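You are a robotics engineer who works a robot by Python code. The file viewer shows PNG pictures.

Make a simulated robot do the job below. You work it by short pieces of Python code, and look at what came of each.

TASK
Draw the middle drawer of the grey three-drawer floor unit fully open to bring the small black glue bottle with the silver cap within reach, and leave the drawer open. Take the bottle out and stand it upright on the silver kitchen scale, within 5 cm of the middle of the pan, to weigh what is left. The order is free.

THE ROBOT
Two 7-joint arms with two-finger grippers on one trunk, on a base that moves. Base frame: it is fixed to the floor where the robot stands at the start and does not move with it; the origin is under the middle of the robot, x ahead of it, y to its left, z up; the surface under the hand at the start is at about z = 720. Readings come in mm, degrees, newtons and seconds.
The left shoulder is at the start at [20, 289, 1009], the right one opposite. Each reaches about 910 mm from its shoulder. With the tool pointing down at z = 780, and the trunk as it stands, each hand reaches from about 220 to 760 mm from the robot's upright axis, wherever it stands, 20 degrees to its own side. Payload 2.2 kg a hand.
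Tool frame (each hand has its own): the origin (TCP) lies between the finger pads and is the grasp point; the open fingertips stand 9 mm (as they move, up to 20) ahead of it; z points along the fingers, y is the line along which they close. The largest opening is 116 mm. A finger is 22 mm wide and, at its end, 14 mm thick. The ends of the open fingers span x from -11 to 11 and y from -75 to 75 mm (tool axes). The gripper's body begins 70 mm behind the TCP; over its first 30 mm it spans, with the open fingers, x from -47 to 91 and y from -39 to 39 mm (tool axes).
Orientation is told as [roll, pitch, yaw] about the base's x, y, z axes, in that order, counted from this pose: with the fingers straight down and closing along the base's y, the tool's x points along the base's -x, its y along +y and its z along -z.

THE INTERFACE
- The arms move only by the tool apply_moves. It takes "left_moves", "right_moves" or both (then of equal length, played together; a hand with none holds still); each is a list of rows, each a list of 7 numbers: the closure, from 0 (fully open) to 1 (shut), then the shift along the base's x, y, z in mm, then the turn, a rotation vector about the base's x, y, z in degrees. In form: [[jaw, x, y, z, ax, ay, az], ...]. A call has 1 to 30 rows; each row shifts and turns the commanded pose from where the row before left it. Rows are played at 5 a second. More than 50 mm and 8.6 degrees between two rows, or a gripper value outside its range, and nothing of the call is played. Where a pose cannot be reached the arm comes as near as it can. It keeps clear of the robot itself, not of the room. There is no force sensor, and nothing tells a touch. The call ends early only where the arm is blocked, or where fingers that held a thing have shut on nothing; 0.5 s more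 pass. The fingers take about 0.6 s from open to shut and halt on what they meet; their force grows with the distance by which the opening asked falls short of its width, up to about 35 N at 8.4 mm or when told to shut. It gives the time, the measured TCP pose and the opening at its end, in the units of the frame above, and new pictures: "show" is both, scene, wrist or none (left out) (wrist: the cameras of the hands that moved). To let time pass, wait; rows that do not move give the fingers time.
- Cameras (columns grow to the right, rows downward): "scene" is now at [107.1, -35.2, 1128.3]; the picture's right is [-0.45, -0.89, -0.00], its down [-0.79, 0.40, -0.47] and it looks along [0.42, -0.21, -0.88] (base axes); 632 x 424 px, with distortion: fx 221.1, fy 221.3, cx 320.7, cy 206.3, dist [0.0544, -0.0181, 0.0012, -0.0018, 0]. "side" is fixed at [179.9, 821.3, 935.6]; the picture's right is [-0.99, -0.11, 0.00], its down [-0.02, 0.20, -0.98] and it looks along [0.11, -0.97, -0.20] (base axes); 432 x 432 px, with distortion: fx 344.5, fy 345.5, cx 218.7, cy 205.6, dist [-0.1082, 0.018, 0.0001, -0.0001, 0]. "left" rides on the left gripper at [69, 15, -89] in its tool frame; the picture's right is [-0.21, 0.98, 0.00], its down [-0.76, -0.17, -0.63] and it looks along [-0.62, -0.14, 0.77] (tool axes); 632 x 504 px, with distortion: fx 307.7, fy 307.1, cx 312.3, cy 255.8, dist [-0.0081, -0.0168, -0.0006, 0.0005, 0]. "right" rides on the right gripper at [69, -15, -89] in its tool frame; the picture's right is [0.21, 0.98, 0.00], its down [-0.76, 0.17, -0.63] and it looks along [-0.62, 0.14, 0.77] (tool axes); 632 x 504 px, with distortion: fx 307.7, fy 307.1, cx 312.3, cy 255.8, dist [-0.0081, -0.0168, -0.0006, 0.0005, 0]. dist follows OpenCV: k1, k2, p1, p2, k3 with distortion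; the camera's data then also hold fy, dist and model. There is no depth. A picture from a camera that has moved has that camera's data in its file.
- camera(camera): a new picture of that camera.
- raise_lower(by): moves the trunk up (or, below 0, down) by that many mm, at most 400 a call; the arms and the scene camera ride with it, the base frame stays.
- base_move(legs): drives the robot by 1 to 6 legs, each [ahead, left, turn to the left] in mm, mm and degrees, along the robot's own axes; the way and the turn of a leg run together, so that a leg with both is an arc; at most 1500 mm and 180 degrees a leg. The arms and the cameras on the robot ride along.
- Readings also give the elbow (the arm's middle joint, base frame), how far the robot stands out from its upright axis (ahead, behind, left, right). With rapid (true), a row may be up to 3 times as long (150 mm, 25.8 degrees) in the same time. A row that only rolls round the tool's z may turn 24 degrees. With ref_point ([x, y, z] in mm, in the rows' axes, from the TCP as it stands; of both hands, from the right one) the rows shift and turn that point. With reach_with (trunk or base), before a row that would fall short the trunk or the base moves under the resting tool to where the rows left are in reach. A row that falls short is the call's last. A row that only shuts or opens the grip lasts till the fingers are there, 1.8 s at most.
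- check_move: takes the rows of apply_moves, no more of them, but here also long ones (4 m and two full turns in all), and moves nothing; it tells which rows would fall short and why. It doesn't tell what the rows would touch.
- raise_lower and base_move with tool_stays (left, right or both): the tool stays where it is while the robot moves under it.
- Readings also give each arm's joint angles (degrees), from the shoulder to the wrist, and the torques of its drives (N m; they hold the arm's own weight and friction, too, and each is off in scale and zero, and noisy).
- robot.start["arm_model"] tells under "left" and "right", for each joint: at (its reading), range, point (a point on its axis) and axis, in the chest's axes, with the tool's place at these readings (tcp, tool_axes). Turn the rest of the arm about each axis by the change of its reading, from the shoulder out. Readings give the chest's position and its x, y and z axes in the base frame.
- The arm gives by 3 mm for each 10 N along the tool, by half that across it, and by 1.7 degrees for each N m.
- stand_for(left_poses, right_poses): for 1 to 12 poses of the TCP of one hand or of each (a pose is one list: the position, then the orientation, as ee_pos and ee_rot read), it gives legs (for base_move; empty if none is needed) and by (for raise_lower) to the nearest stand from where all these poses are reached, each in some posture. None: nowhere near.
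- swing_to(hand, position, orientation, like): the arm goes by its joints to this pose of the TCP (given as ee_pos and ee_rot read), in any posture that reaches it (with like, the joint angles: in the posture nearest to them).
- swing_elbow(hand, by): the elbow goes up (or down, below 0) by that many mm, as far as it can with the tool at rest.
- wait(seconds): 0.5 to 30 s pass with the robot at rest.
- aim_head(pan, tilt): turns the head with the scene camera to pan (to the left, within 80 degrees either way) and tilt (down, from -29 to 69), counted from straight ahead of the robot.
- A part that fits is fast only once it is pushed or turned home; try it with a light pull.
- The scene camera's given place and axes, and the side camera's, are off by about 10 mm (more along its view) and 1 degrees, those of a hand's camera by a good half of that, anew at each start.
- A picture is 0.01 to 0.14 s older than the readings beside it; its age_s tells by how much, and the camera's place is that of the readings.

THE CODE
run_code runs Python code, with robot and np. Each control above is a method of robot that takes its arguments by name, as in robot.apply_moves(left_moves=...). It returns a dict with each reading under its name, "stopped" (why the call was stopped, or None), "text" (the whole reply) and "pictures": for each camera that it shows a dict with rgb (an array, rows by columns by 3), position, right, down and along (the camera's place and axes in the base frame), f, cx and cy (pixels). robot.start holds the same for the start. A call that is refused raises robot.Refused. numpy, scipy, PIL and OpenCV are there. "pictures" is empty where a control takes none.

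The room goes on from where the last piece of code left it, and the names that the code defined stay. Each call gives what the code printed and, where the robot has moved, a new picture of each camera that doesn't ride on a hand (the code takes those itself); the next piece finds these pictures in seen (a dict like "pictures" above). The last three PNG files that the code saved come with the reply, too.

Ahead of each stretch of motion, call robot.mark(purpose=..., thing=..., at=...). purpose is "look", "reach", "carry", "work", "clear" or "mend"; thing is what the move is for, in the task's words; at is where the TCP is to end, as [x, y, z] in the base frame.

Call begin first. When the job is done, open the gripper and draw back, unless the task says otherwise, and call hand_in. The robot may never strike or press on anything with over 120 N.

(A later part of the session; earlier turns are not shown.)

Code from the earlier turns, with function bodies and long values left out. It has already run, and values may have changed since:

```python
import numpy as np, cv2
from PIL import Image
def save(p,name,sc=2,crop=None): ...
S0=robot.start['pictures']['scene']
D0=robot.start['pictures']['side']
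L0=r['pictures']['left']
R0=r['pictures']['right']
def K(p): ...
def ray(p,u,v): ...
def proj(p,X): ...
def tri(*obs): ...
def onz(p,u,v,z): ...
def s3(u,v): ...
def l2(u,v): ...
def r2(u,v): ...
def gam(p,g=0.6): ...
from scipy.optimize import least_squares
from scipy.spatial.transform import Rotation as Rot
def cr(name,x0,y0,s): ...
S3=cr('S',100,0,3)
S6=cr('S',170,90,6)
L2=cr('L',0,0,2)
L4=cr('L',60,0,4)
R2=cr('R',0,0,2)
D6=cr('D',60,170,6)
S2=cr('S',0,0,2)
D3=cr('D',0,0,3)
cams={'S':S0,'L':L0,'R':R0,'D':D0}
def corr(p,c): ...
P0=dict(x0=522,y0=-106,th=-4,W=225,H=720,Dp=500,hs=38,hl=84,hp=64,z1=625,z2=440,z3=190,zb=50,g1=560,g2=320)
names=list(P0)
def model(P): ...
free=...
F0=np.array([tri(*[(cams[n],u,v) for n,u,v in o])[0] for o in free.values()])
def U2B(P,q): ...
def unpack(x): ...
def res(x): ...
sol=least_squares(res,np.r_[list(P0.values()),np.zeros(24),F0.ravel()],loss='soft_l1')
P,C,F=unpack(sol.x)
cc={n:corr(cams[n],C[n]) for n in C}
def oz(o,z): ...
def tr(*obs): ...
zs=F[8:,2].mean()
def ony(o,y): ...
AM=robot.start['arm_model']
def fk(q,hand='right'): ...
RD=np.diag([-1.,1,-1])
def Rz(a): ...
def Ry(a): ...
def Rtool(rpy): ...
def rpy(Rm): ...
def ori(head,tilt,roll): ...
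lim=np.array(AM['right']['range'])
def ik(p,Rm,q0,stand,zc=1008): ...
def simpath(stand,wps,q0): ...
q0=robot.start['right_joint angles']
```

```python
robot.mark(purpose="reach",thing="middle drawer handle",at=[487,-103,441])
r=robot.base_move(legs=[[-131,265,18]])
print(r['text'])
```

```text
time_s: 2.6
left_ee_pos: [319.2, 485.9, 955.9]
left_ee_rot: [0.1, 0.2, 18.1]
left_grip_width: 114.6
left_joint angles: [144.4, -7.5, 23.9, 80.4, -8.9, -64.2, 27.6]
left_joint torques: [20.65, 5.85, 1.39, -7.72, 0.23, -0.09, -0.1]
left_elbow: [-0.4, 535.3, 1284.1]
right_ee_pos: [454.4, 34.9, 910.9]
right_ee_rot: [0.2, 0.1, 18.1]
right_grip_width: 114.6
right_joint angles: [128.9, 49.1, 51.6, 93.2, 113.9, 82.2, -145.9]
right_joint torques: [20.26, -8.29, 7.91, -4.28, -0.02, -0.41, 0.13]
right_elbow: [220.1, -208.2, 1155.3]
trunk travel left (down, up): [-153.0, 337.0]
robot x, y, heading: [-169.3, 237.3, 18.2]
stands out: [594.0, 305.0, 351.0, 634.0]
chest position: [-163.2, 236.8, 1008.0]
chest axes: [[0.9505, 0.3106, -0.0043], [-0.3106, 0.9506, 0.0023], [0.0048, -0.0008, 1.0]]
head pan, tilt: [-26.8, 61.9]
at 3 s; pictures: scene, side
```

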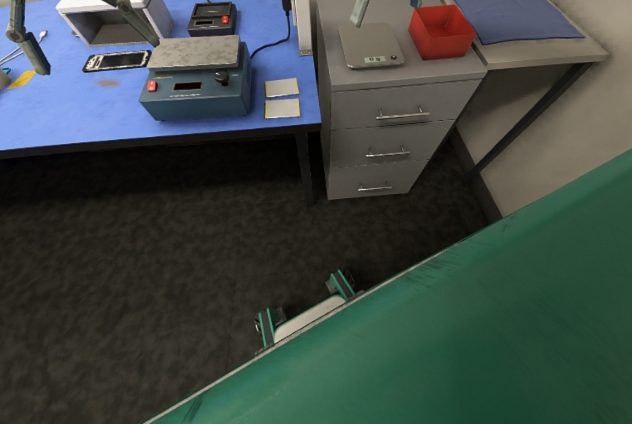

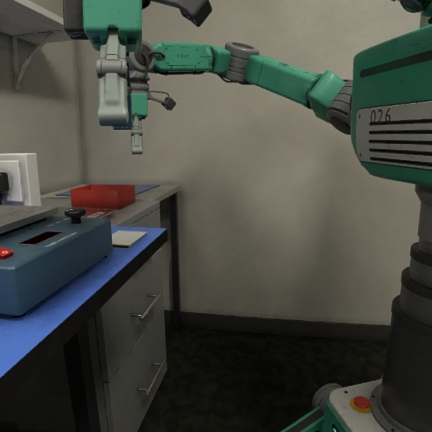

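```python
from scipy.interpolate import CubicSpline, PchipInterpolator
from scipy.spatial.transform import RotationSpline
last=r
def pose(r=None,h='right'):
    r=r or last
    return np.array(r[h+'_ee_pos'],float),Rtool(r[h+'_ee_rot'])
def jaw_for(w): return float(np.clip(1-w/115.,0,1))
def mkrows(p0,R0,j0,wps,step=40,ang=7.5,ease=True,nmin=2):
    ps=np.array([p0]+[w[0] for w in wps],float);Rs=[R0]+[w[1] for w in wps];js=[j0]+[w[2] for w in wps]
    rv=np.array([Rot.from_matrix(R@R0.T).as_rotvec() for R in Rs])
    d=np.maximum(np.linalg.norm(np.diff(ps,axis=0),axis=1)/step,np.degrees(np.linalg.norm(np.diff(rv,axis=0),axis=1))/ang)+1e-6
    t=np.r_[0,np.cumsum(d)]
    fp=PchipInterpolator(t,ps);fr=PchipInterpolator(t,rv)
    tt=np.linspace(0,t[-1],400);pp=fp(tt);rr=Rot.from_rotvec(fr(tt))
    dd=np.maximum(np.linalg.norm(np.diff(pp,axis=0),axis=1)/step,np.degrees((rr[1:]*rr[:-1].inv()).magnitude())/ang)+1e-9
    s=np.r_[0,np.cumsum(dd)];n=nmin
    while True:
        w=np.ones(n)
        if ease:
            for i,k in enumerate([.4,.8]):
                if i<n: w[i]=min(w[i],k);w[-1-i]=min(w[-1-i],k)
        if w.sum()>=s[-1]: break
        n+=1
    tk=np.interp(np.r_[0,np.cumsum(w)]/w.sum()*s[-1],s,tt)
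    pk=fp(tk);rk=Rot.from_rotvec(fr(tk));jk=np.interp(tk,t,js)
    rows=[[float(jk[i+1])]+[float(x) for x in pk[i+1]-pk[i]]+[float(x) for x in np.degrees((rk[i+1]*rk[i].inv()).as_rotvec())] for i in range(n)]
    return rows,[(pk[i],rk[i].as_matrix()@R0) for i in range(n+1)]
Hc=U2B(P,(-P['hs'],0,P['z2']));ax=Rz(P['th'])[:,0]
p0,Rc=pose()
for roll in (90,-90):
    Rh=ori(P['th'],56,roll);pre=Hc-70*Rh[:,2]
    Rmid=Rot.from_rotvec(0.55*Rot.from_matrix(Rh@Rc.T).as_rotvec()).as_matrix()@Rc
    rows,path=mkrows(p0,Rc,0,[((375,-60,700),Rmid,jaw_for(44)),(pre,Rh,jaw_for(44))],step=45)
    c=robot.check_move(right_moves=rows+[[.6,*(Hc-pre),0,0,0]]+[[1,*(-ax*50),0,0,0]]*9)
    print(roll,len(rows),c['text']); print(c.keys())
S1=corr(seen['scene'],C['S'])
im=gam(S1).copy();im=cv2.resize(im,None,fx=4,fy=4,interpolation=cv2.INTER_CUBIC)
for q,o in model(P):
    u=(proj(S1,U2B(P,q))[0]+.5)*4-.5;cv2.circle(im,(int(round(u[0])),int(round(u[1]))),3,(255,0,0),-1)
Image.fromarray(im[0:900,1150:2150]).save('a.png')
R1=robot.camera(camera='right')['pictures']['right'];save(R1,'b.png',2)
```

```text
90 14 every row is in reach
dict_keys(['stopped', 'text', 'every row is in reach', 'pictures'])
-90 18 every row is in reach
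dict_keys(['stopped', 'text', 'every row is in reach', 'pictures'])
at 3 s; pictures: scene, side, a.png, b.png
```

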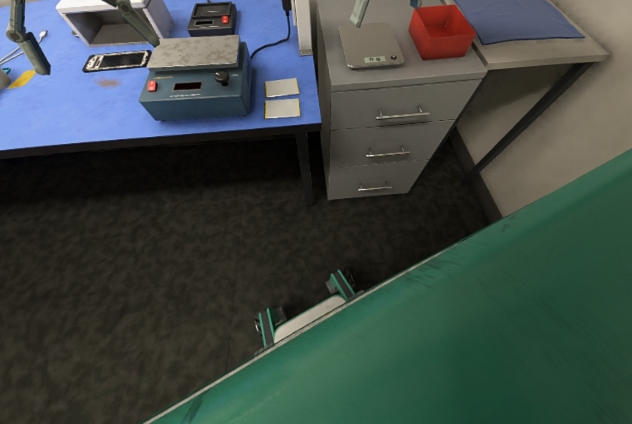

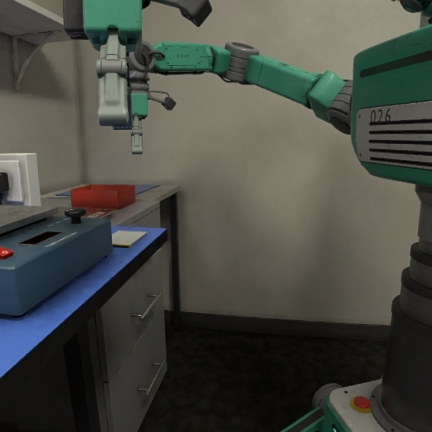

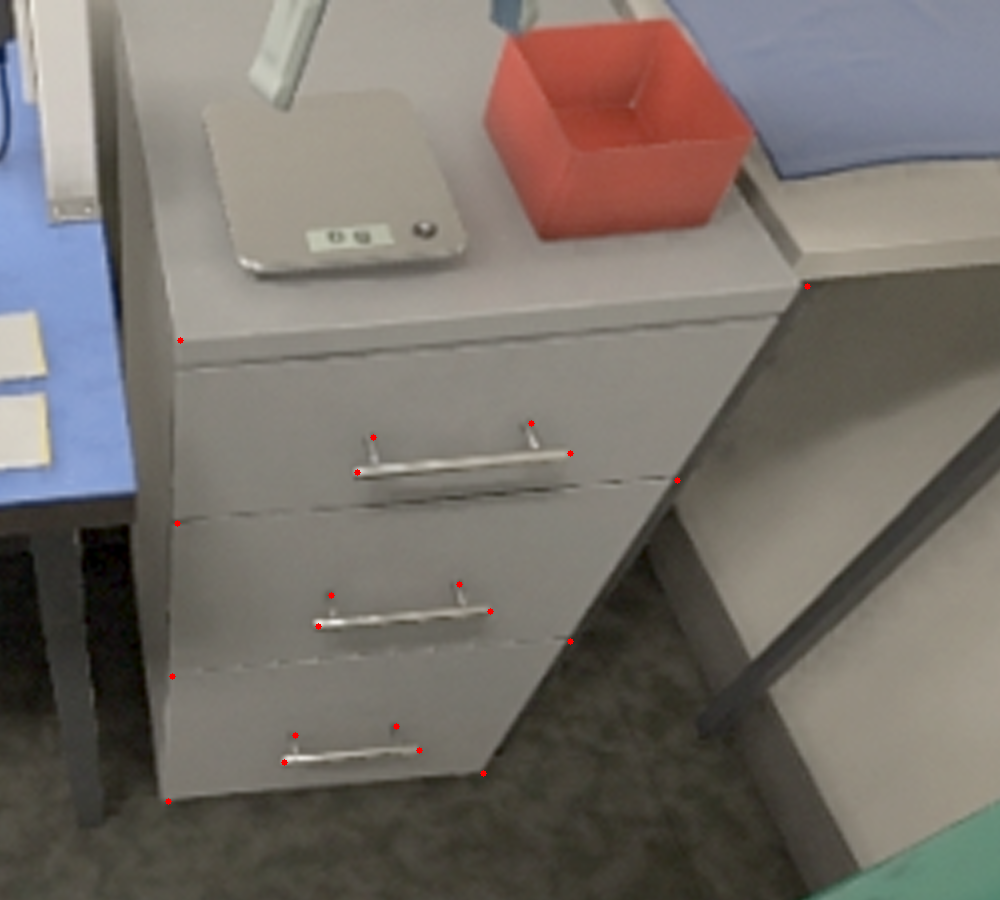

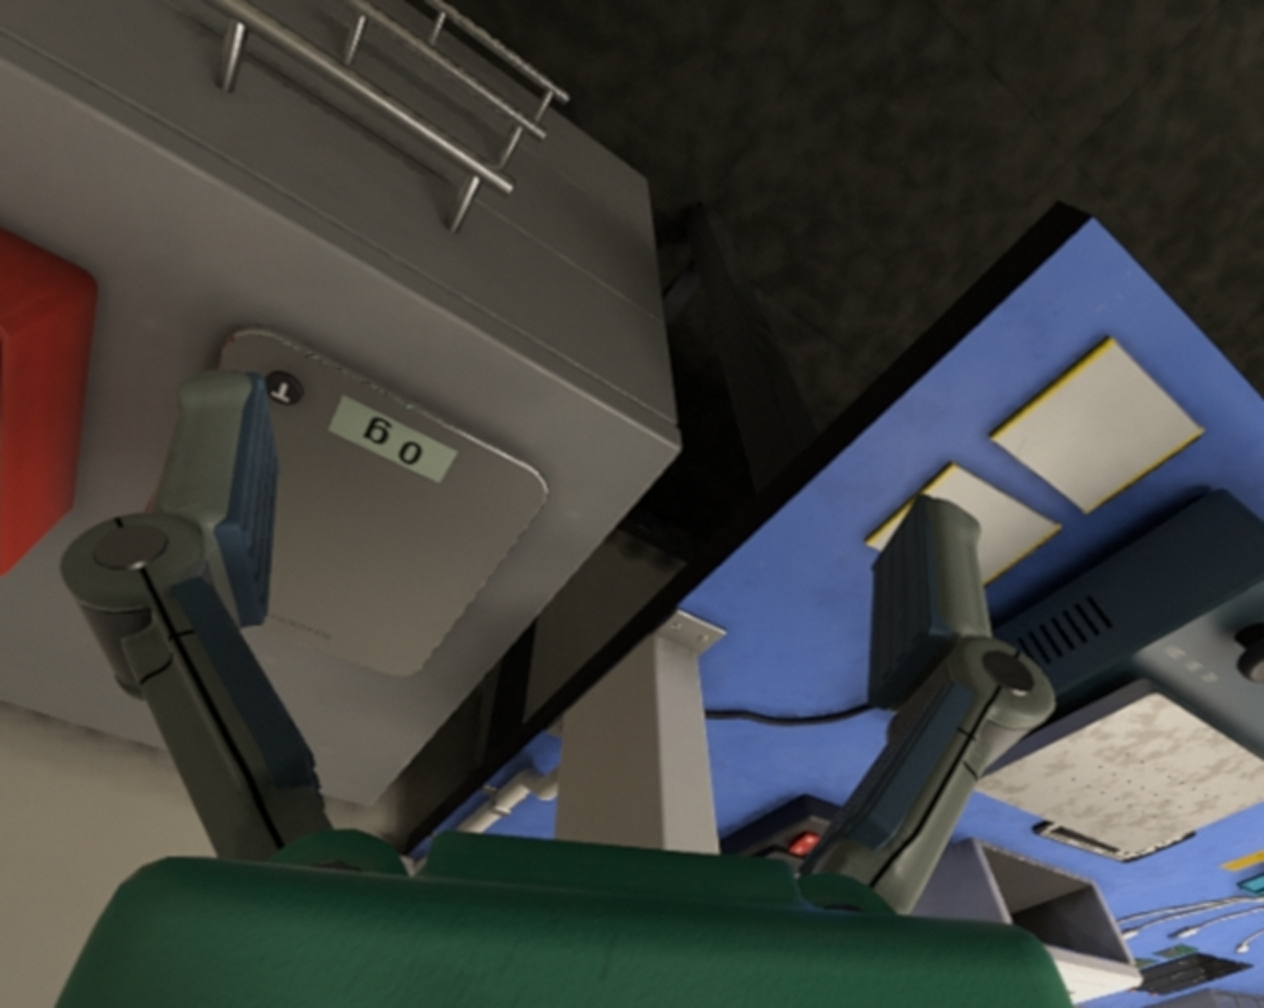

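```python
Rh=ori(P['th'],56,90);pre=Hc-70*Rh[:,2]
Rmid=Rot.from_rotvec(0.55*Rot.from_matrix(Rh@Rc.T).as_rotvec()).as_matrix()@Rc
rows,path=mkrows(p0,Rc,0,[((375,-60,700),Rmid,jaw_for(44)),(pre,Rh,jaw_for(44))],step=45)
robot.mark(purpose="reach",thing="middle drawer handle",at=[float(x) for x in Hc])
last=robot.apply_moves(right_moves=rows,show='wrist');print(last['text'],pre,rpy(Rh))
R2p=corr(last['pictures']['right'],C['R'])
def overlay(p,pts,name,sc=2,crop=None,g=.7):
    im=cv2.resize(gam(p,g),None,fx=sc,fy=sc,interpolation=cv2.INTER_CUBIC)
    for X in pts:
        if (np.array(X)-p['position'])@p['along']<0.45*np.linalg.norm(np.array(X)-p['position']): continue
        u=(proj(p,X)[0]+.5)*sc-.5;cv2.circle(im,(int(round(u[0])),int(round(u[1]))),3,(255,0,0),-1)
    if crop: im=im[crop[1]*sc:crop[3]*sc,crop[0]*sc:crop[2]*sc]
    Image.fromarray(im).save(name)
overlay(R2p,[U2B(P,q) for q,o in model(P)]+[Hc,pose()[0]],'a.png')
```

```text
time_s: 6.6
left_ee_pos: [318.9, 485.7, 955.2]
left_ee_rot: [0.1, 0.2, 18.1]
left_grip_width: 114.6
left_joint angles: [144.3, -7.4, 23.9, 80.3, -9.0, -64.3, 27.6]
left_joint torques: [20.15, 5.59, 1.64, -8.78, 0.23, -0.11, -0.13]
left_elbow: [2.0, 534.9, 1282.2]
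right_ee_pos: [429.3, -98.4, 481.7]
right_ee_rot: [-55.9, -0.2, 86.3]
right_grip_width: 43.6
right_joint angles: [75.5, 47.6, 28.3, 95.2, -14.9, 63.9, -114.9]
right_joint torques: [16.35, 3.97, 3.43, -0.06, -0.37, 0.4, 0.17]
right_elbow: [252.5, -200.9, 920.6]
right joints allow a turn about the tool's z of: [350.0, -140.0]
trunk travel left (down, up): [-153.0, 337.0]
robot x, y, heading: [-169.1, 236.8, 18.2]
stands out: [594.0, 306.0, 350.0, 633.0]
chest position: [-164.5, 236.4, 1008.0]
chest axes: [[0.9506, 0.3104, -0.004], [-0.3104, 0.9506, 0.0028], [0.0046, -0.0014, 1.0]]
head pan, tilt: [-26.8, 61.9] [428.83411233 -99.03462895 480.28682314] [-5.60000000e+01 -1.27222187e-14  8.65129325e+01]
at 7 s; pictures: scene, side, a.png
```

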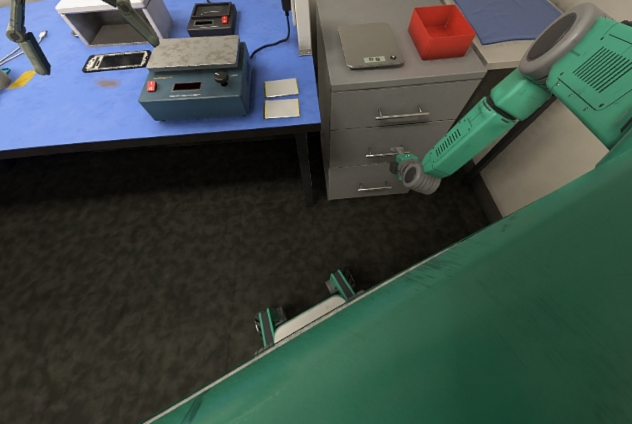

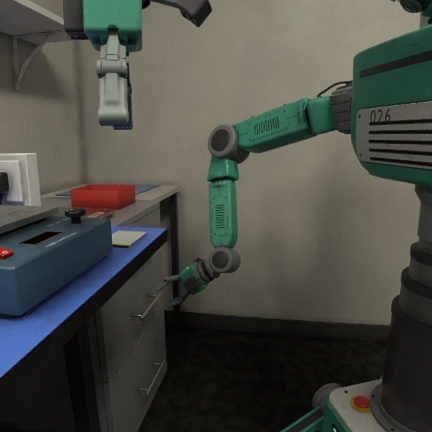

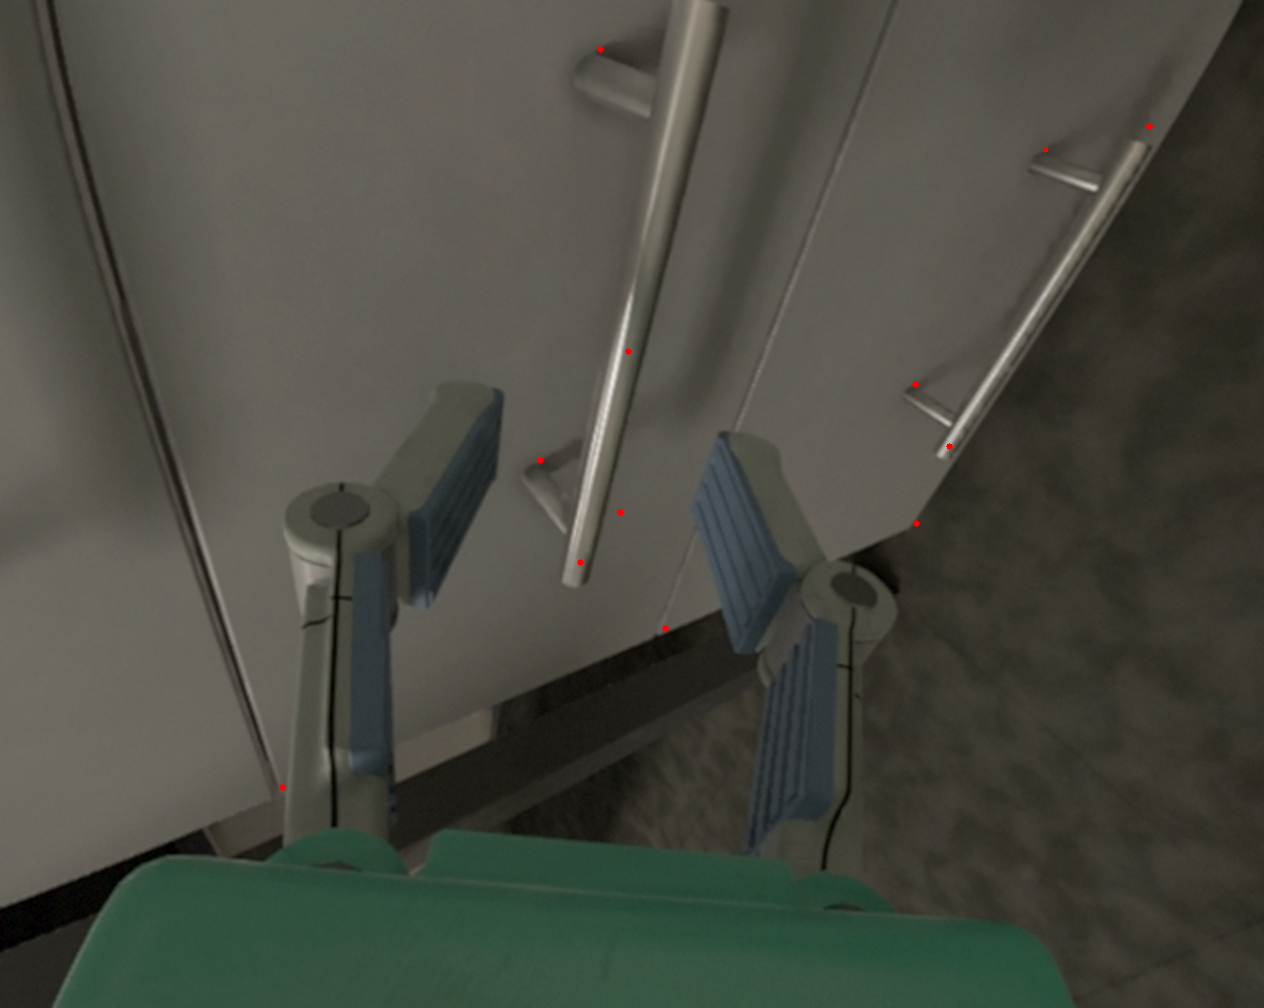

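```python
pics={'S':S0,'L':L0,'R':R0,'D':D0,'R1':R1,'R2':last['pictures']['right'],'S1':seen['scene']}
Ra=cr('R1',0,0,2);Rb_=cr('R2',0,0,2);Sa=cr('S1',287.5,0,4)
extra={0:[Ra(511,189),Sa(357,472)],1:[Sa(567,453)],2:[Rb_(574,582),Ra(544,135),Sa(317,625)],3:[Rb_(702,-2),Sa(488,610)],4:[Rb_(942,456),Ra(567,99),Sa(285,760)],5:[Rb_(1140,143),Sa(418,749)],
6:[Ra(453,228)],7:[Ra(227,88)],8:[Rb_(531,475),Ra(501,164)],9:[Rb_(588,75),Ra(347,62)],10:[Rb_(908,392)],11:[Rb_(1036,163)],12:[Ra(681,446),Sa(178,340)],13:[Sa(800,284)],14:[Ra(372,804)],16:[Rb_(912,527),Ra(647,179),Sa(165,799)],17:[Sa(482,771)],18:[Rb_(280,797),Sa(176,522)],19:[Sa(675,477)],20:[Rb_(658,635)]}
ef={'T':[Ra(284,388),Sa(425,230)],'lcd1':[Ra(441,483)],'lcd2':[Ra(458,452)],'lcd3':[Ra(343,394)],'lcd4':[Ra(328,428)],'blueC':[Ra(1092,218)]}
Tc=dict(R0);Tc['position']=np.array([69,-15,-89.]);
_p,_R=pose();_pc=last['pictures']['right']
for k in ('right','down','along'): Tc[k]=_R.T@_pc[k]
Tc['position']=_R.T@(_pc['position']-_p);print(Tc['position'])
sym=[(Rb_(340,509),Rb_(854,588)),(Rb_(129,546),Rb_(1008,671)),(Rb_(502,392),Rb_(722,433))]
def res2(x):
    P,C,F=unpack(x[:-9]);G=x[-9:].reshape(3,3);cc={n:corr(pics[n],C[n[0]]) for n in pics};r=[]
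    for i,(q,obs) in enumerate(model(P)):
        for n,u,v in obs+extra.get(i,[]): r+=list((proj(cc[n],U2B(P,q))[0]-[u,v])/(1.2 if n=='R2' else .6))
    for X,(k,obs) in zip(F,free.items()):
        for n,u,v in obs+ef.get(k,[]): r+=list((proj(cc[n],X)[0]-[u,v])/0.6)
    t=corr(Tc,C['R'])
    for g,(a,b) in zip(G,sym):
        r+=list((proj(t,g*[1,-1,1])[0]-a[1:])/1.2)+list((proj(t,g)[0]-b[1:])/1.2)
    r+=[(G[2,1]-21.8)/.6,(G[2,0]-10)/1,(G[0,0]-G[1,0])/.3]
    for n in C:
        k=1 if n in 'SD' else .55
        r+=list(C[n]/(k*np.array([6,6,9,.6,.6,.6])))
    return np.array(r)
sol2=least_squares(res2,np.r_[sol.x,13,36,-25,13,70,-30,10,22,18],loss='soft_l1')
P,C,F=unpack(sol2.x[:-9])
print({k:float(round(v,2)) for k,v in P.items()});print({k:v.round(2) for k,v in C.items()});print(dict(zip(free,F.round(1))),sol2.x[-9:].round(1));print(np.sqrt(np.mean(sol2.fun**2)),np.abs(sol2.fun).max())
cc={n:corr(pics[n],C[n[0]]) for n in pics}
Hc=U2B(P,(-P['hs'],0,P['z2']));ax=Rz(P['th'])[:,0];print(Hc,_R.T@(Hc-_p))
```

```text
[ 71.6913059  -14.78303548 -87.7737348 ]
{'x0': 521.8, 'y0': -101.33, 'th': -3.43, 'W': 222.66, 'H': 717.24, 'Dp': 516.01, 'hs': 37.34, 'hl': 83.42, 'hp': 63.62, 'z1': 622.7, 'z2': 440.68, 'z3': 187.71, 'zb': 45.82, 'g1': 548.88, 'g2': 330.95}
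{'S': array([ 1.14, -2.44,  5.24, -0.62, -0.92,  0.48]), 'L': array([ 2.3 , -3.  ,  0.5 , -0.34,  0.35, -0.44]), 'R': array([ 4.15, -2.83, -2.75, -0.52, -0.23,  0.11]), 'D': array([-0.08,  9.27, -0.12,  0.47,  0.43,  0.4 ])}
{'T': array([593. , -70.8, 736.9]), 'redFR': array([ 583.6, -286.4,  778.6]), 'redFL': array([ 592.6, -161.7,  776.1]), 'redBR': array([ 746.2, -297.2,  777.3]), 'blueC': array([352.3, 180.3, 755.1]), 'sideFL': array([ 544.6, -343.6,  713.2]), 'clothFL': array([ 627. , -364.8,  720.9]), 'clothBL': array([ 946. , -392.5,  724.7]), 'lcd1': array([608.4,  13.3, 738.2]), 'lcd2': array([586.7,  14.9, 735.6]), 'lcd3': array([583.9, -45.9, 734.5]), 'lcd4': array([605.2, -46.8, 737.5])} [ 11.6  40.5 -18.8  11.6  62.2 -31.9  10.7  23.3  24.1]
0.8630020117567185 3.6606729701538163
[484.52633417 -99.09478686 440.68011164] [-2.72734054  3.05239609 68.67537002]
at 7 s; pictures: none, as the robot has not moved
```

```python
p0,Rc=pose();Rh=ori(P['th'],56,90);g=Hc-3*Rh[:,2]-0.8*Rh[:,1]
rows,_=mkrows(p0,Rc,jaw_for(44),[(g,Rh,jaw_for(30))],step=25)
rows+=[[1,0,0,0,0,0,0]]
robot.mark(purpose="reach",thing="middle drawer handle",at=[float(x) for x in g])
last=robot.apply_moves(right_moves=rows,show='wrist')
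def rep(r): print({k:r[k] for k in ('stopped','time_s','right_ee_pos','right_ee_rot','right_grip_width','right_joint angles','right_joint torques','right_elbow')})
rep(last);print(g)
overlay(corr(last['pictures']['right'],C['R']),[U2B(P,q) for q,o in model(P)]+[Hc],'a.png')
```

```text
{'stopped': None, 'time_s': 9.3, 'right_ee_pos': [482.4, -99.3, 442.5], 'right_ee_rot': [-56.4, 0.0, 86.8], 'right_grip_width': 3.2, 'right_joint angles': [69.9, 40.9, 29.8, 78.6, -14.1, 55.1, -109.8], 'right_joint torques': [19.69, 3.79, 4.01, -0.83, -0.49, 0.7, -0.11], 'right_elbow': [256.6, -165.0, 886.9]}
[482.49023791 -98.97261348 443.02092041]
at 9 s; pictures: scene, side, a.png
```

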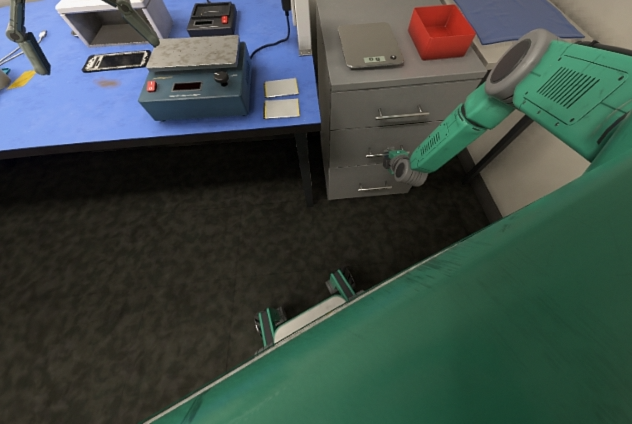

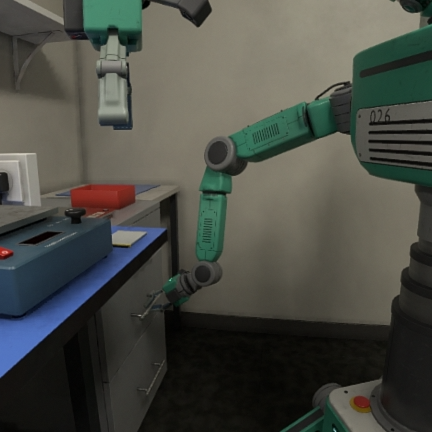

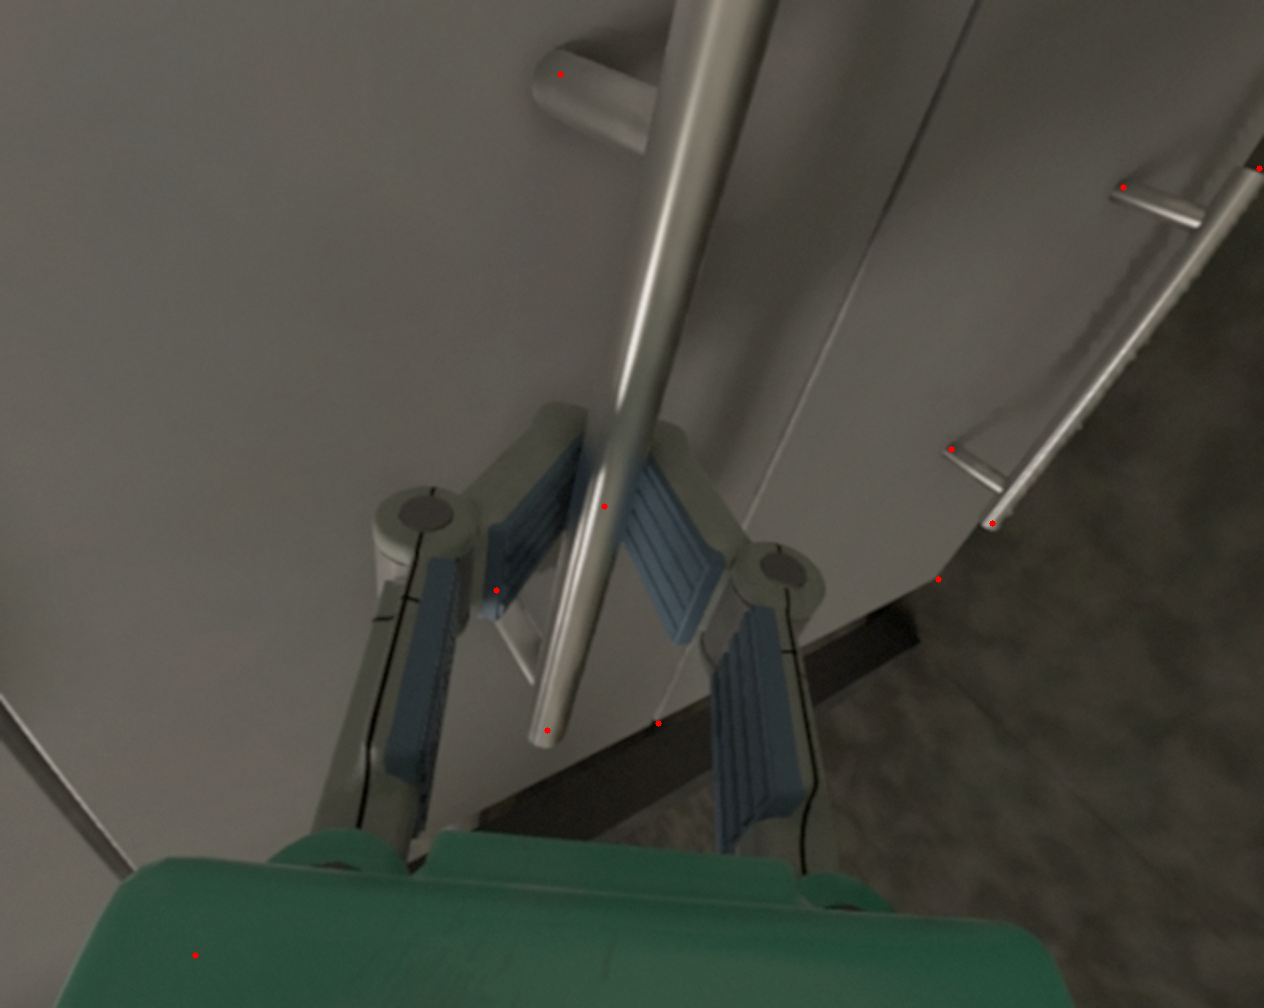

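```python
G0=pose()[0].copy();tq0=last
st=[3,8,13,18]+[20]*8+[16,11,6,3]
pulled=sum(st)
robot.mark(purpose="work",thing="middle drawer",at=[float(x) for x in G0-ax*pulled])
last=robot.apply_moves(right_moves=[[1,*[float(x) for x in -ax*s],0,0,0] for s in st],show='wrist')
rep(last);print(pulled,Rz(P['th']).T@(pose()[0]-G0))
save(gam(last['pictures']['right']),'a.png',2)
S2p=robot.camera(camera='scene')['pictures']['scene'];save(gam(S2p),'b.png',5,(300,60,520,270))
```

```text
{'stopped': None, 'time_s': 12.9, 'right_ee_pos': [245.8, -84.4, 442.8], 'right_ee_rot': [-56.5, -0.1, 86.7], 'right_grip_width': 3.2, 'right_joint angles': [57.3, 43.4, 28.3, 106.3, -21.2, 91.3, -110.8], 'right_joint torques': [11.45, 6.21, 1.26, 6.51, -0.34, 1.02, -0.1], 'right_elbow': [219.6, -190.1, 839.8]}
238 [-237.06766419    0.701853      0.3       ]
at 13 s; pictures: scene, side, a.png, b.png
```

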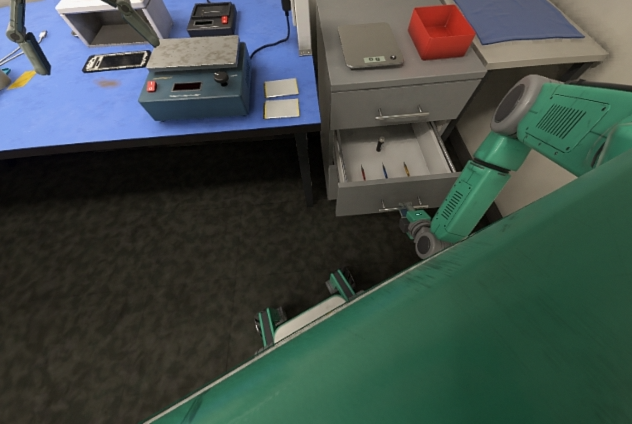

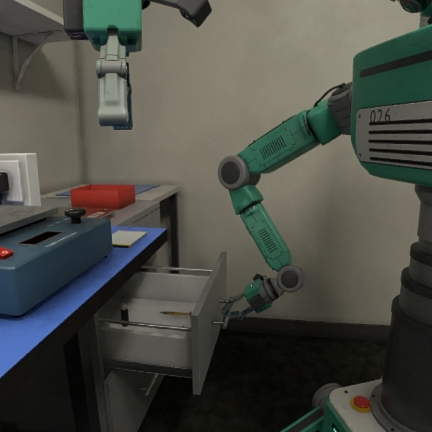

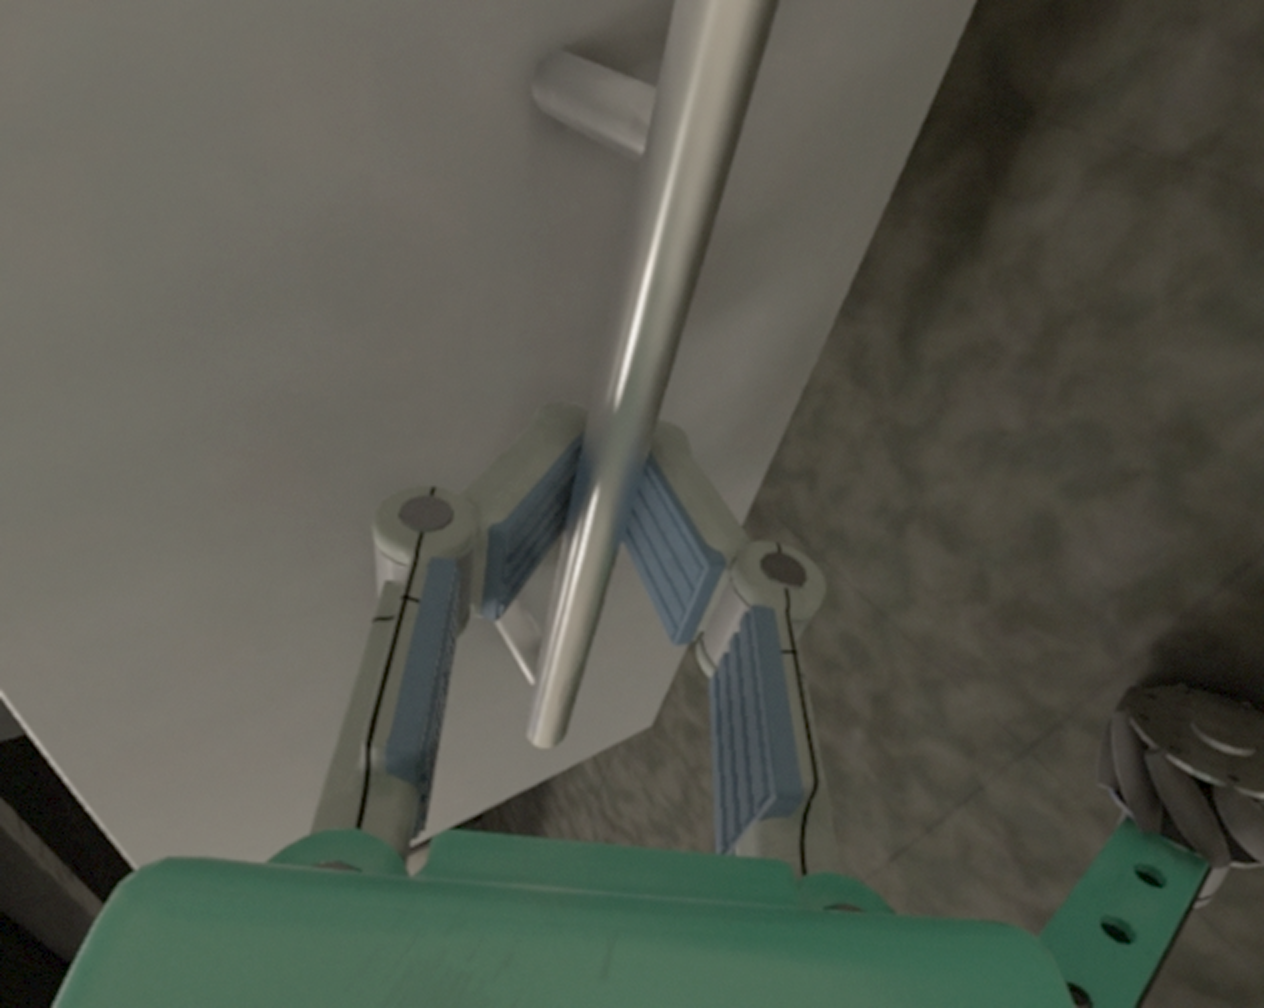

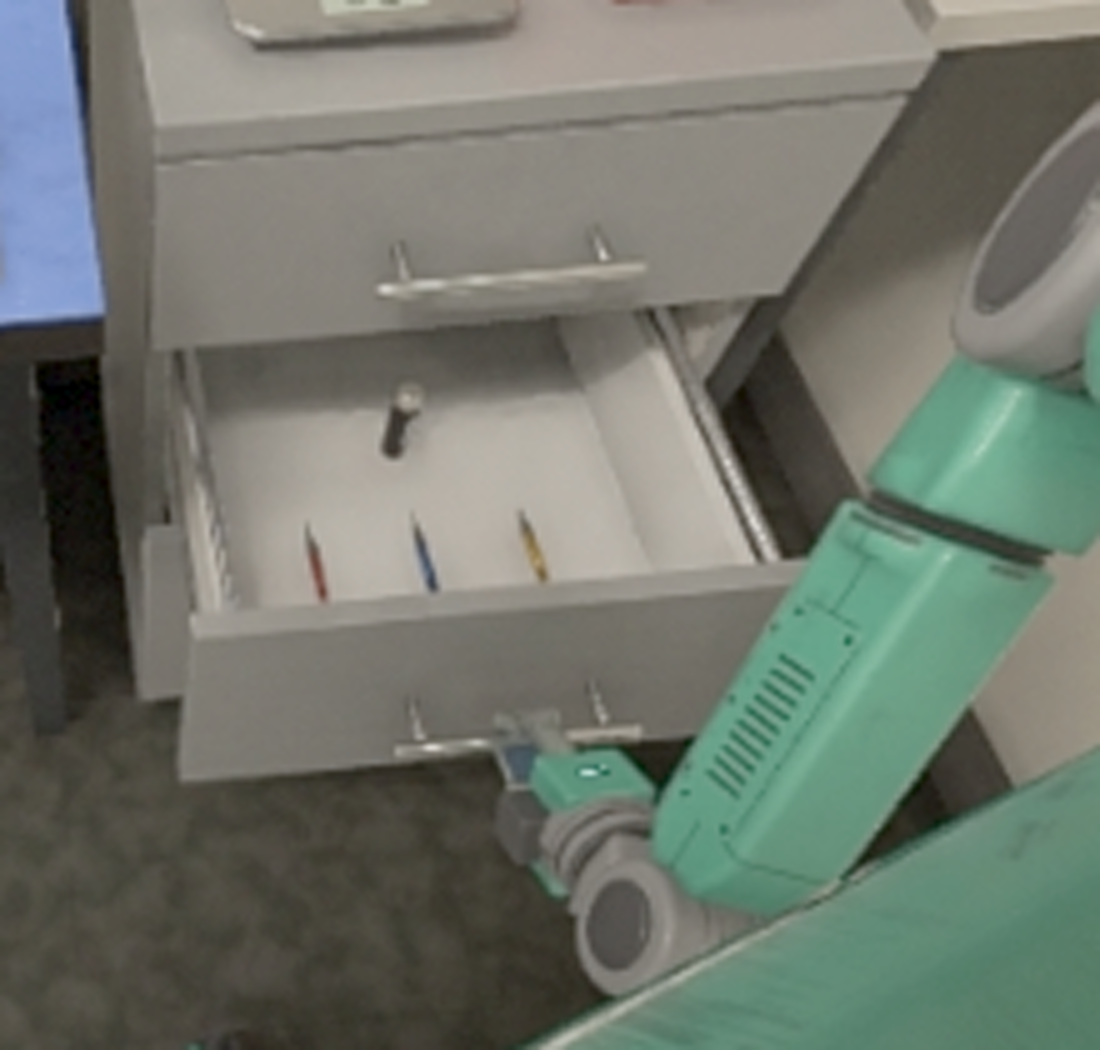

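```python
D2p=robot.camera(camera='side')['pictures']['side']
save(gam(D2p),'a.png',8,(90,245,240,400))
save(gam(S2p),'b.png',16,(355,120,415,180))
```

```text
at 13 s; pictures: a.png, b.png
```

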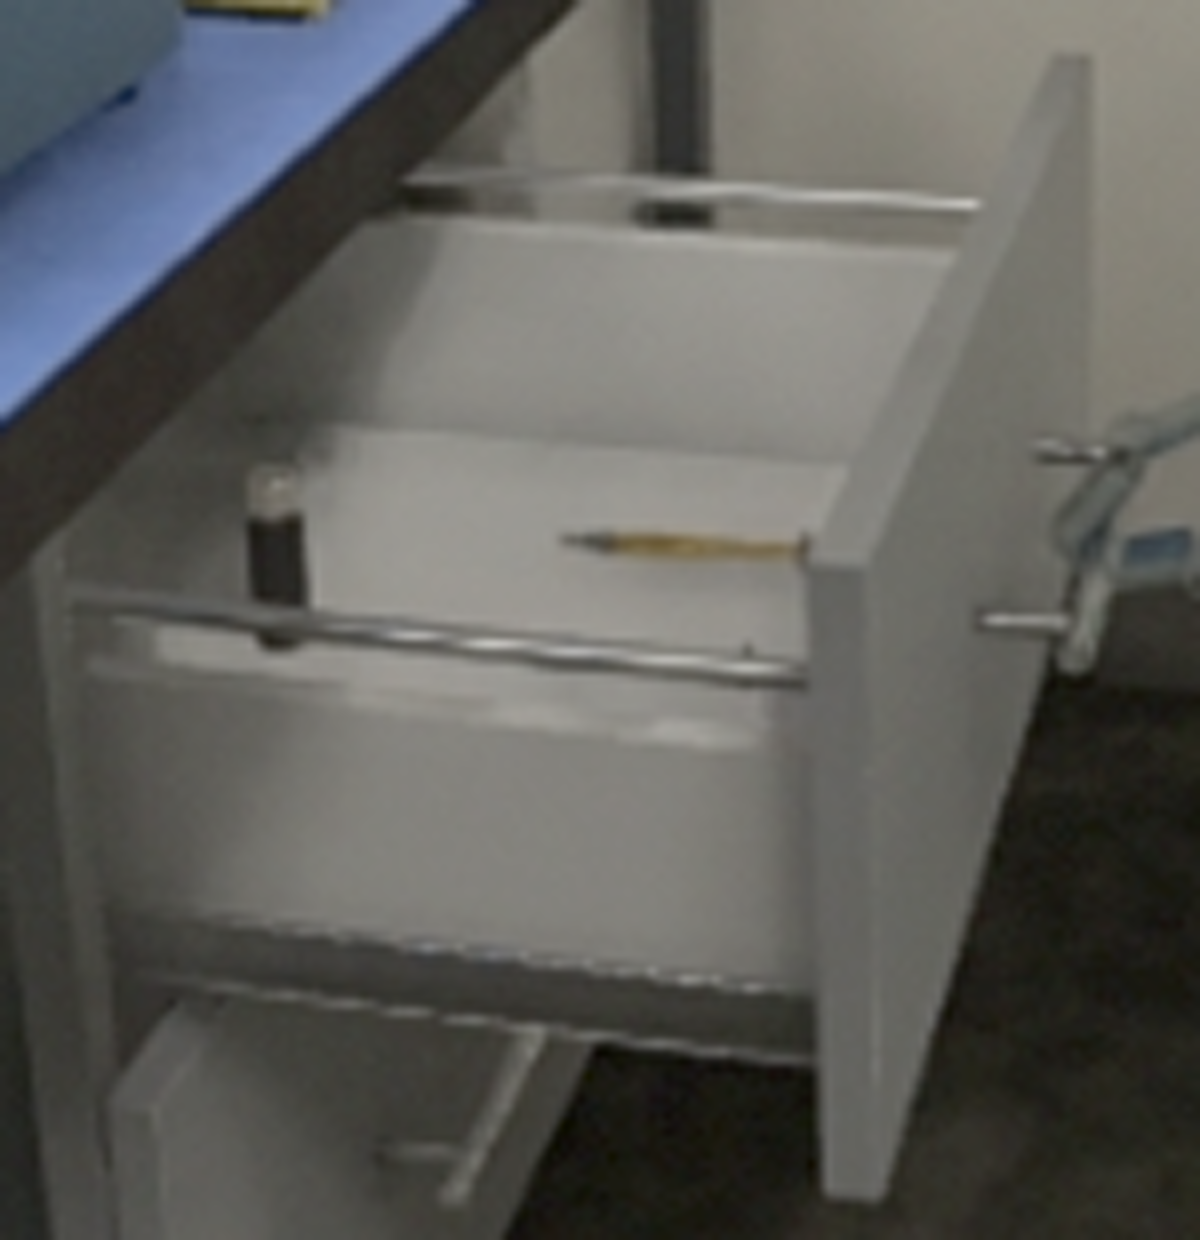

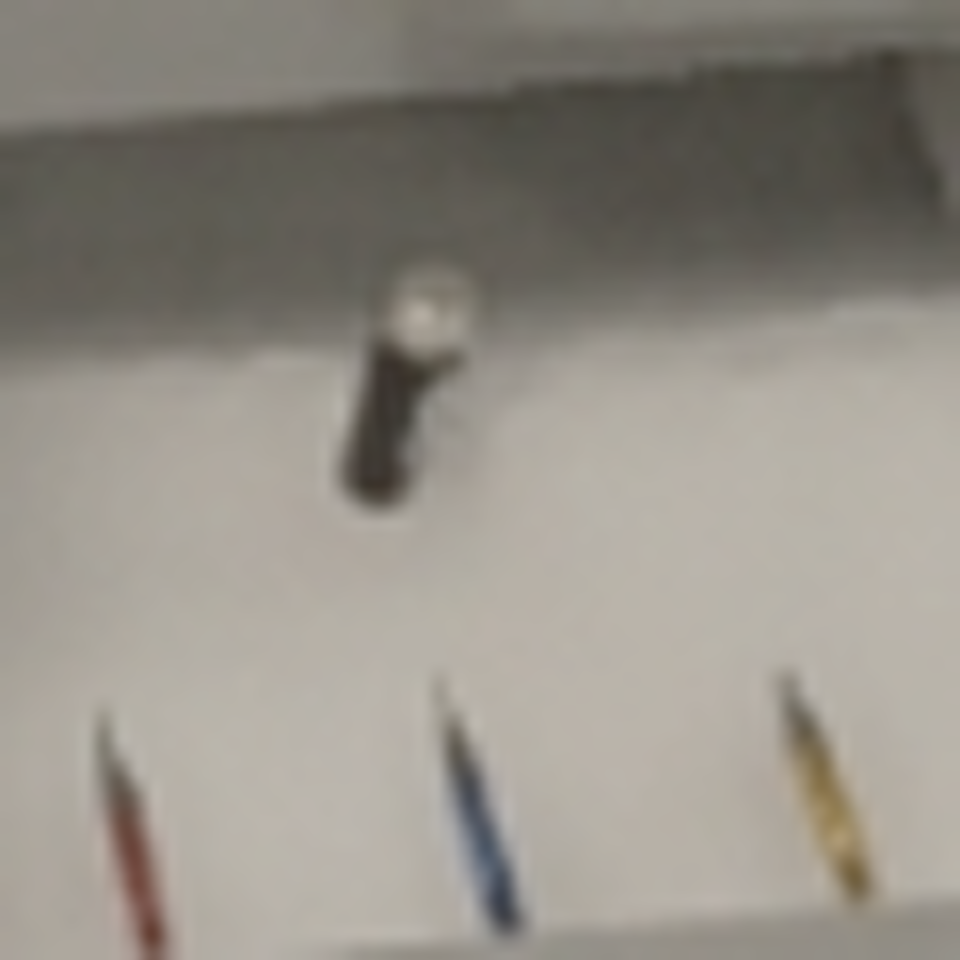

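```python
cc['S2']=corr(S2p,C['S']);cc['D2']=corr(D2p,C['D'])
a=cr('S2',355,120,16);b=cr('D2',90,245,8)
print('bottle top',tr(a(435,295),b(273,472)),'bottom',tr(a(376,478),b(281,638)),'pencil tip',tr(a(782,668),b(558,540)))
def pull(st):
    global last,pulled
    pulled+=sum(st)
    last=robot.apply_moves(right_moves=[[1,*[float(x) for x in -ax*s],0,0,0] for s in st])
    d=Rz(P['th']).T@(pose()[0]-G0)
    print(pulled,d.round(1),last['stopped'],last['right_ee_rot'],last['right_grip_width'],last['right_joint torques'],last['right_joint angles'])
    return pulled+d[0]
robot.mark(purpose="work",thing="middle drawer",at=[float(x) for x in G0-ax*400])
lag=pull([4,9,12,12,12,9,4])
while lag<3.5 and pulled<440 and not last['stopped'] and abs(last['right_grip_width']-3.2)<1.5:
    lag=pull([6,8,6])
save(gam(robot.camera(camera='right')['pictures']['right']),'a.png',2)
```

```text
bottle top (array([570.4, -99.8, 438.7]), [0.4, 0.4]) bottom (array([ 573.2, -100.8,  367.5]), [0.3, 0.3]) pencil tip (array([ 486.4, -184.8,  372. ]), [1.5, 1.5])
300 [-299.7    0.5   -1.6] None [-56.4, 0.0, 86.7] 3.2 [10.39, 8.67, 0.69, 7.45, -0.31, 1.98, -0.15] [50.8, 41.4, 28.5, 109.5, -22.9, 100.3, -110.4]
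320 [-3.202e+02  1.000e-01 -3.000e-01] None [-56.4, 0.0, 86.7] 3.2 [9.87, 8.24, 0.79, 7.84, -0.41, 1.87, -0.07] [48.6, 40.4, 28.4, 110.0, -23.2, 103.2, -110.0]
340 [-340.     2.     0.5] None [-56.4, 0.0, 86.7] 3.2 [8.51, 8.77, 0.13, 8.03, -0.13, 1.12, -0.1] [45.8, 39.7, 29.2, 110.2, -24.1, 105.8, -110.2]
360 [-3.596e+02  1.500e+00  1.000e-01] None [-56.4, 0.0, 86.7] 3.2 [7.99, 7.71, 0.38, 8.08, -0.32, 1.51, -0.07] [43.5, 38.5, 29.1, 110.4, -24.3, 108.5, -109.7]
380 [-379.3    1.6   -0.6] None [-56.4, 0.0, 86.7] 3.2 [7.89, 8.19, 0.4, 8.82, -0.32, 1.9, -0.14] [41.1, 37.2, 29.1, 110.4, -24.5, 111.2, -109.3]
400 [-3.994e+02  7.000e-01 -2.000e-01] None [-56.4, 0.0, 86.7] 3.2 [6.61, 7.33, 0.26, 8.46, -0.35, 1.55, -0.07] [38.1, 36.4, 30.0, 110.0, -25.3, 113.4, -109.6]
420 [-421.2    1.7   -0.6] None [-56.4, 0.0, 86.7] 3.2 [5.43, 8.72, -0.1, 9.53, -0.4, 2.1, -0.12] [34.7, 36.2, 31.6, 109.9, -27.1, 115.4, -110.8]
440 [-425.6    0.7   -0.5] None [-57.0, 0.0, 86.6] 3.2 [-8.93, 3.06, -4.46, 17.53, 0.25, -1.08, -0.03] [30.3, 39.2, 37.3, 109.3, -32.3, 114.4, -115.3]
at 21 s; pictures: scene, side, a.png
```

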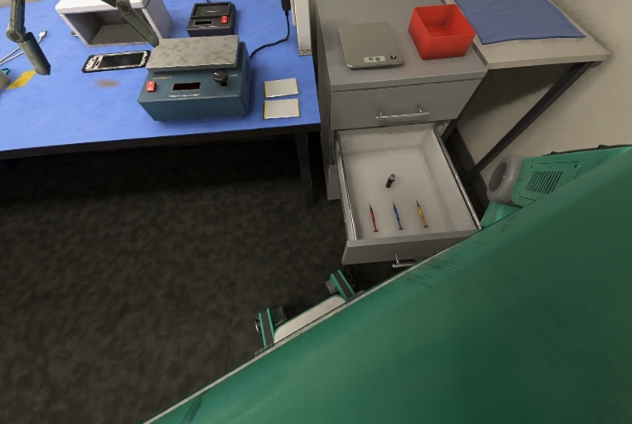

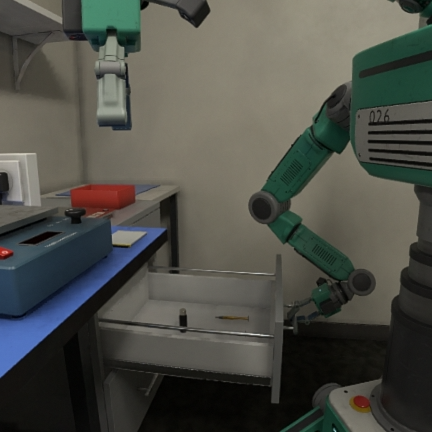

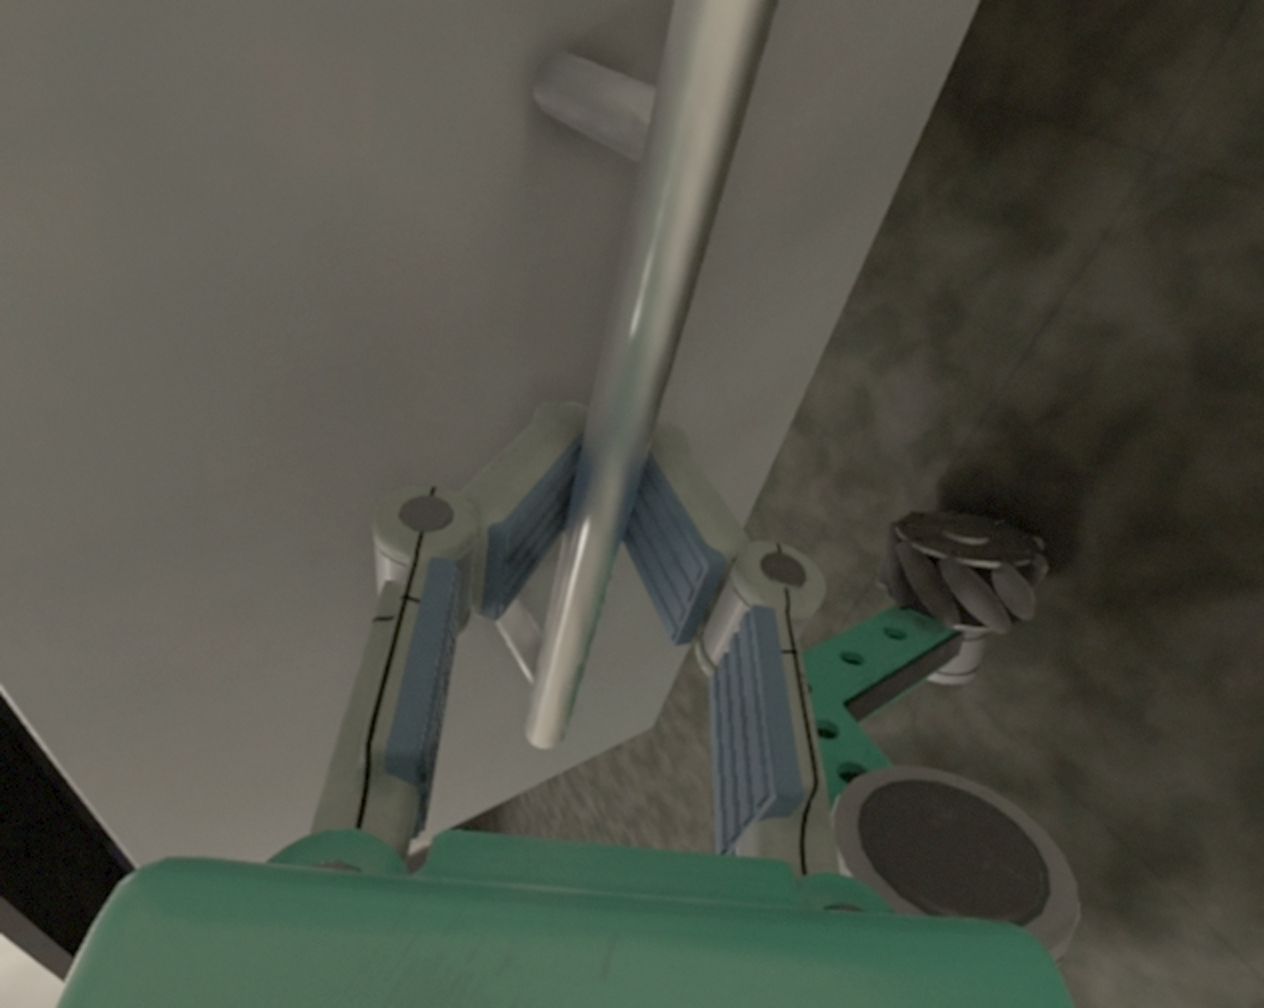

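```python
print(last['text'])
S3p=robot.camera(camera='scene')['pictures']['scene'];D3p=robot.camera(camera='side')['pictures']['side']
save(gam(S3p),'a.png',6,(310,100,510,310))
save(gam(D3p),'b.png',5,(90,230,350,432))
```

```text
time_s: 21.2
left_ee_pos: [320.2, 484.2, 955.7]
left_ee_rot: [0.2, 0.3, 18.1]
left_grip_width: 114.6
left_joint angles: [144.1, -7.4, 23.9, 80.1, -9.0, -64.3, 27.6]
left_joint torques: [20.41, 6.24, 0.79, -9.09, 0.07, -0.01, -0.18]
left_elbow: [1.8, 534.7, 1284.8]
right_ee_pos: [57.6, -73.1, 442.0]
right_ee_rot: [-57.0, 0.0, 86.6]
right_grip_width: 3.2
right_joint angles: [30.3, 39.2, 37.3, 109.3, -32.3, 114.4, -115.3]
right_joint torques: [-8.93, 3.06, -4.46, 17.53, 0.25, -1.08, -0.03]
right_elbow: [127.5, -194.8, 743.9]
right joints allow a turn about the tool's z of: [310.0, -50.0]
trunk travel left (down, up): [-153.0, 337.0]
robot x, y, heading: [-167.9, 236.1, 18.3]
stands out: [595.0, 307.0, 349.0, 591.0]
chest position: [-162.4, 234.0, 1006.7]
chest axes: [[0.9504, 0.3109, -0.0042], [-0.3109, 0.9504, 0.0043], [0.0053, -0.0028, 1.0]]
head pan, tilt: [-26.8, 61.9]
at 21 s; pictures: a.png, b.png
```

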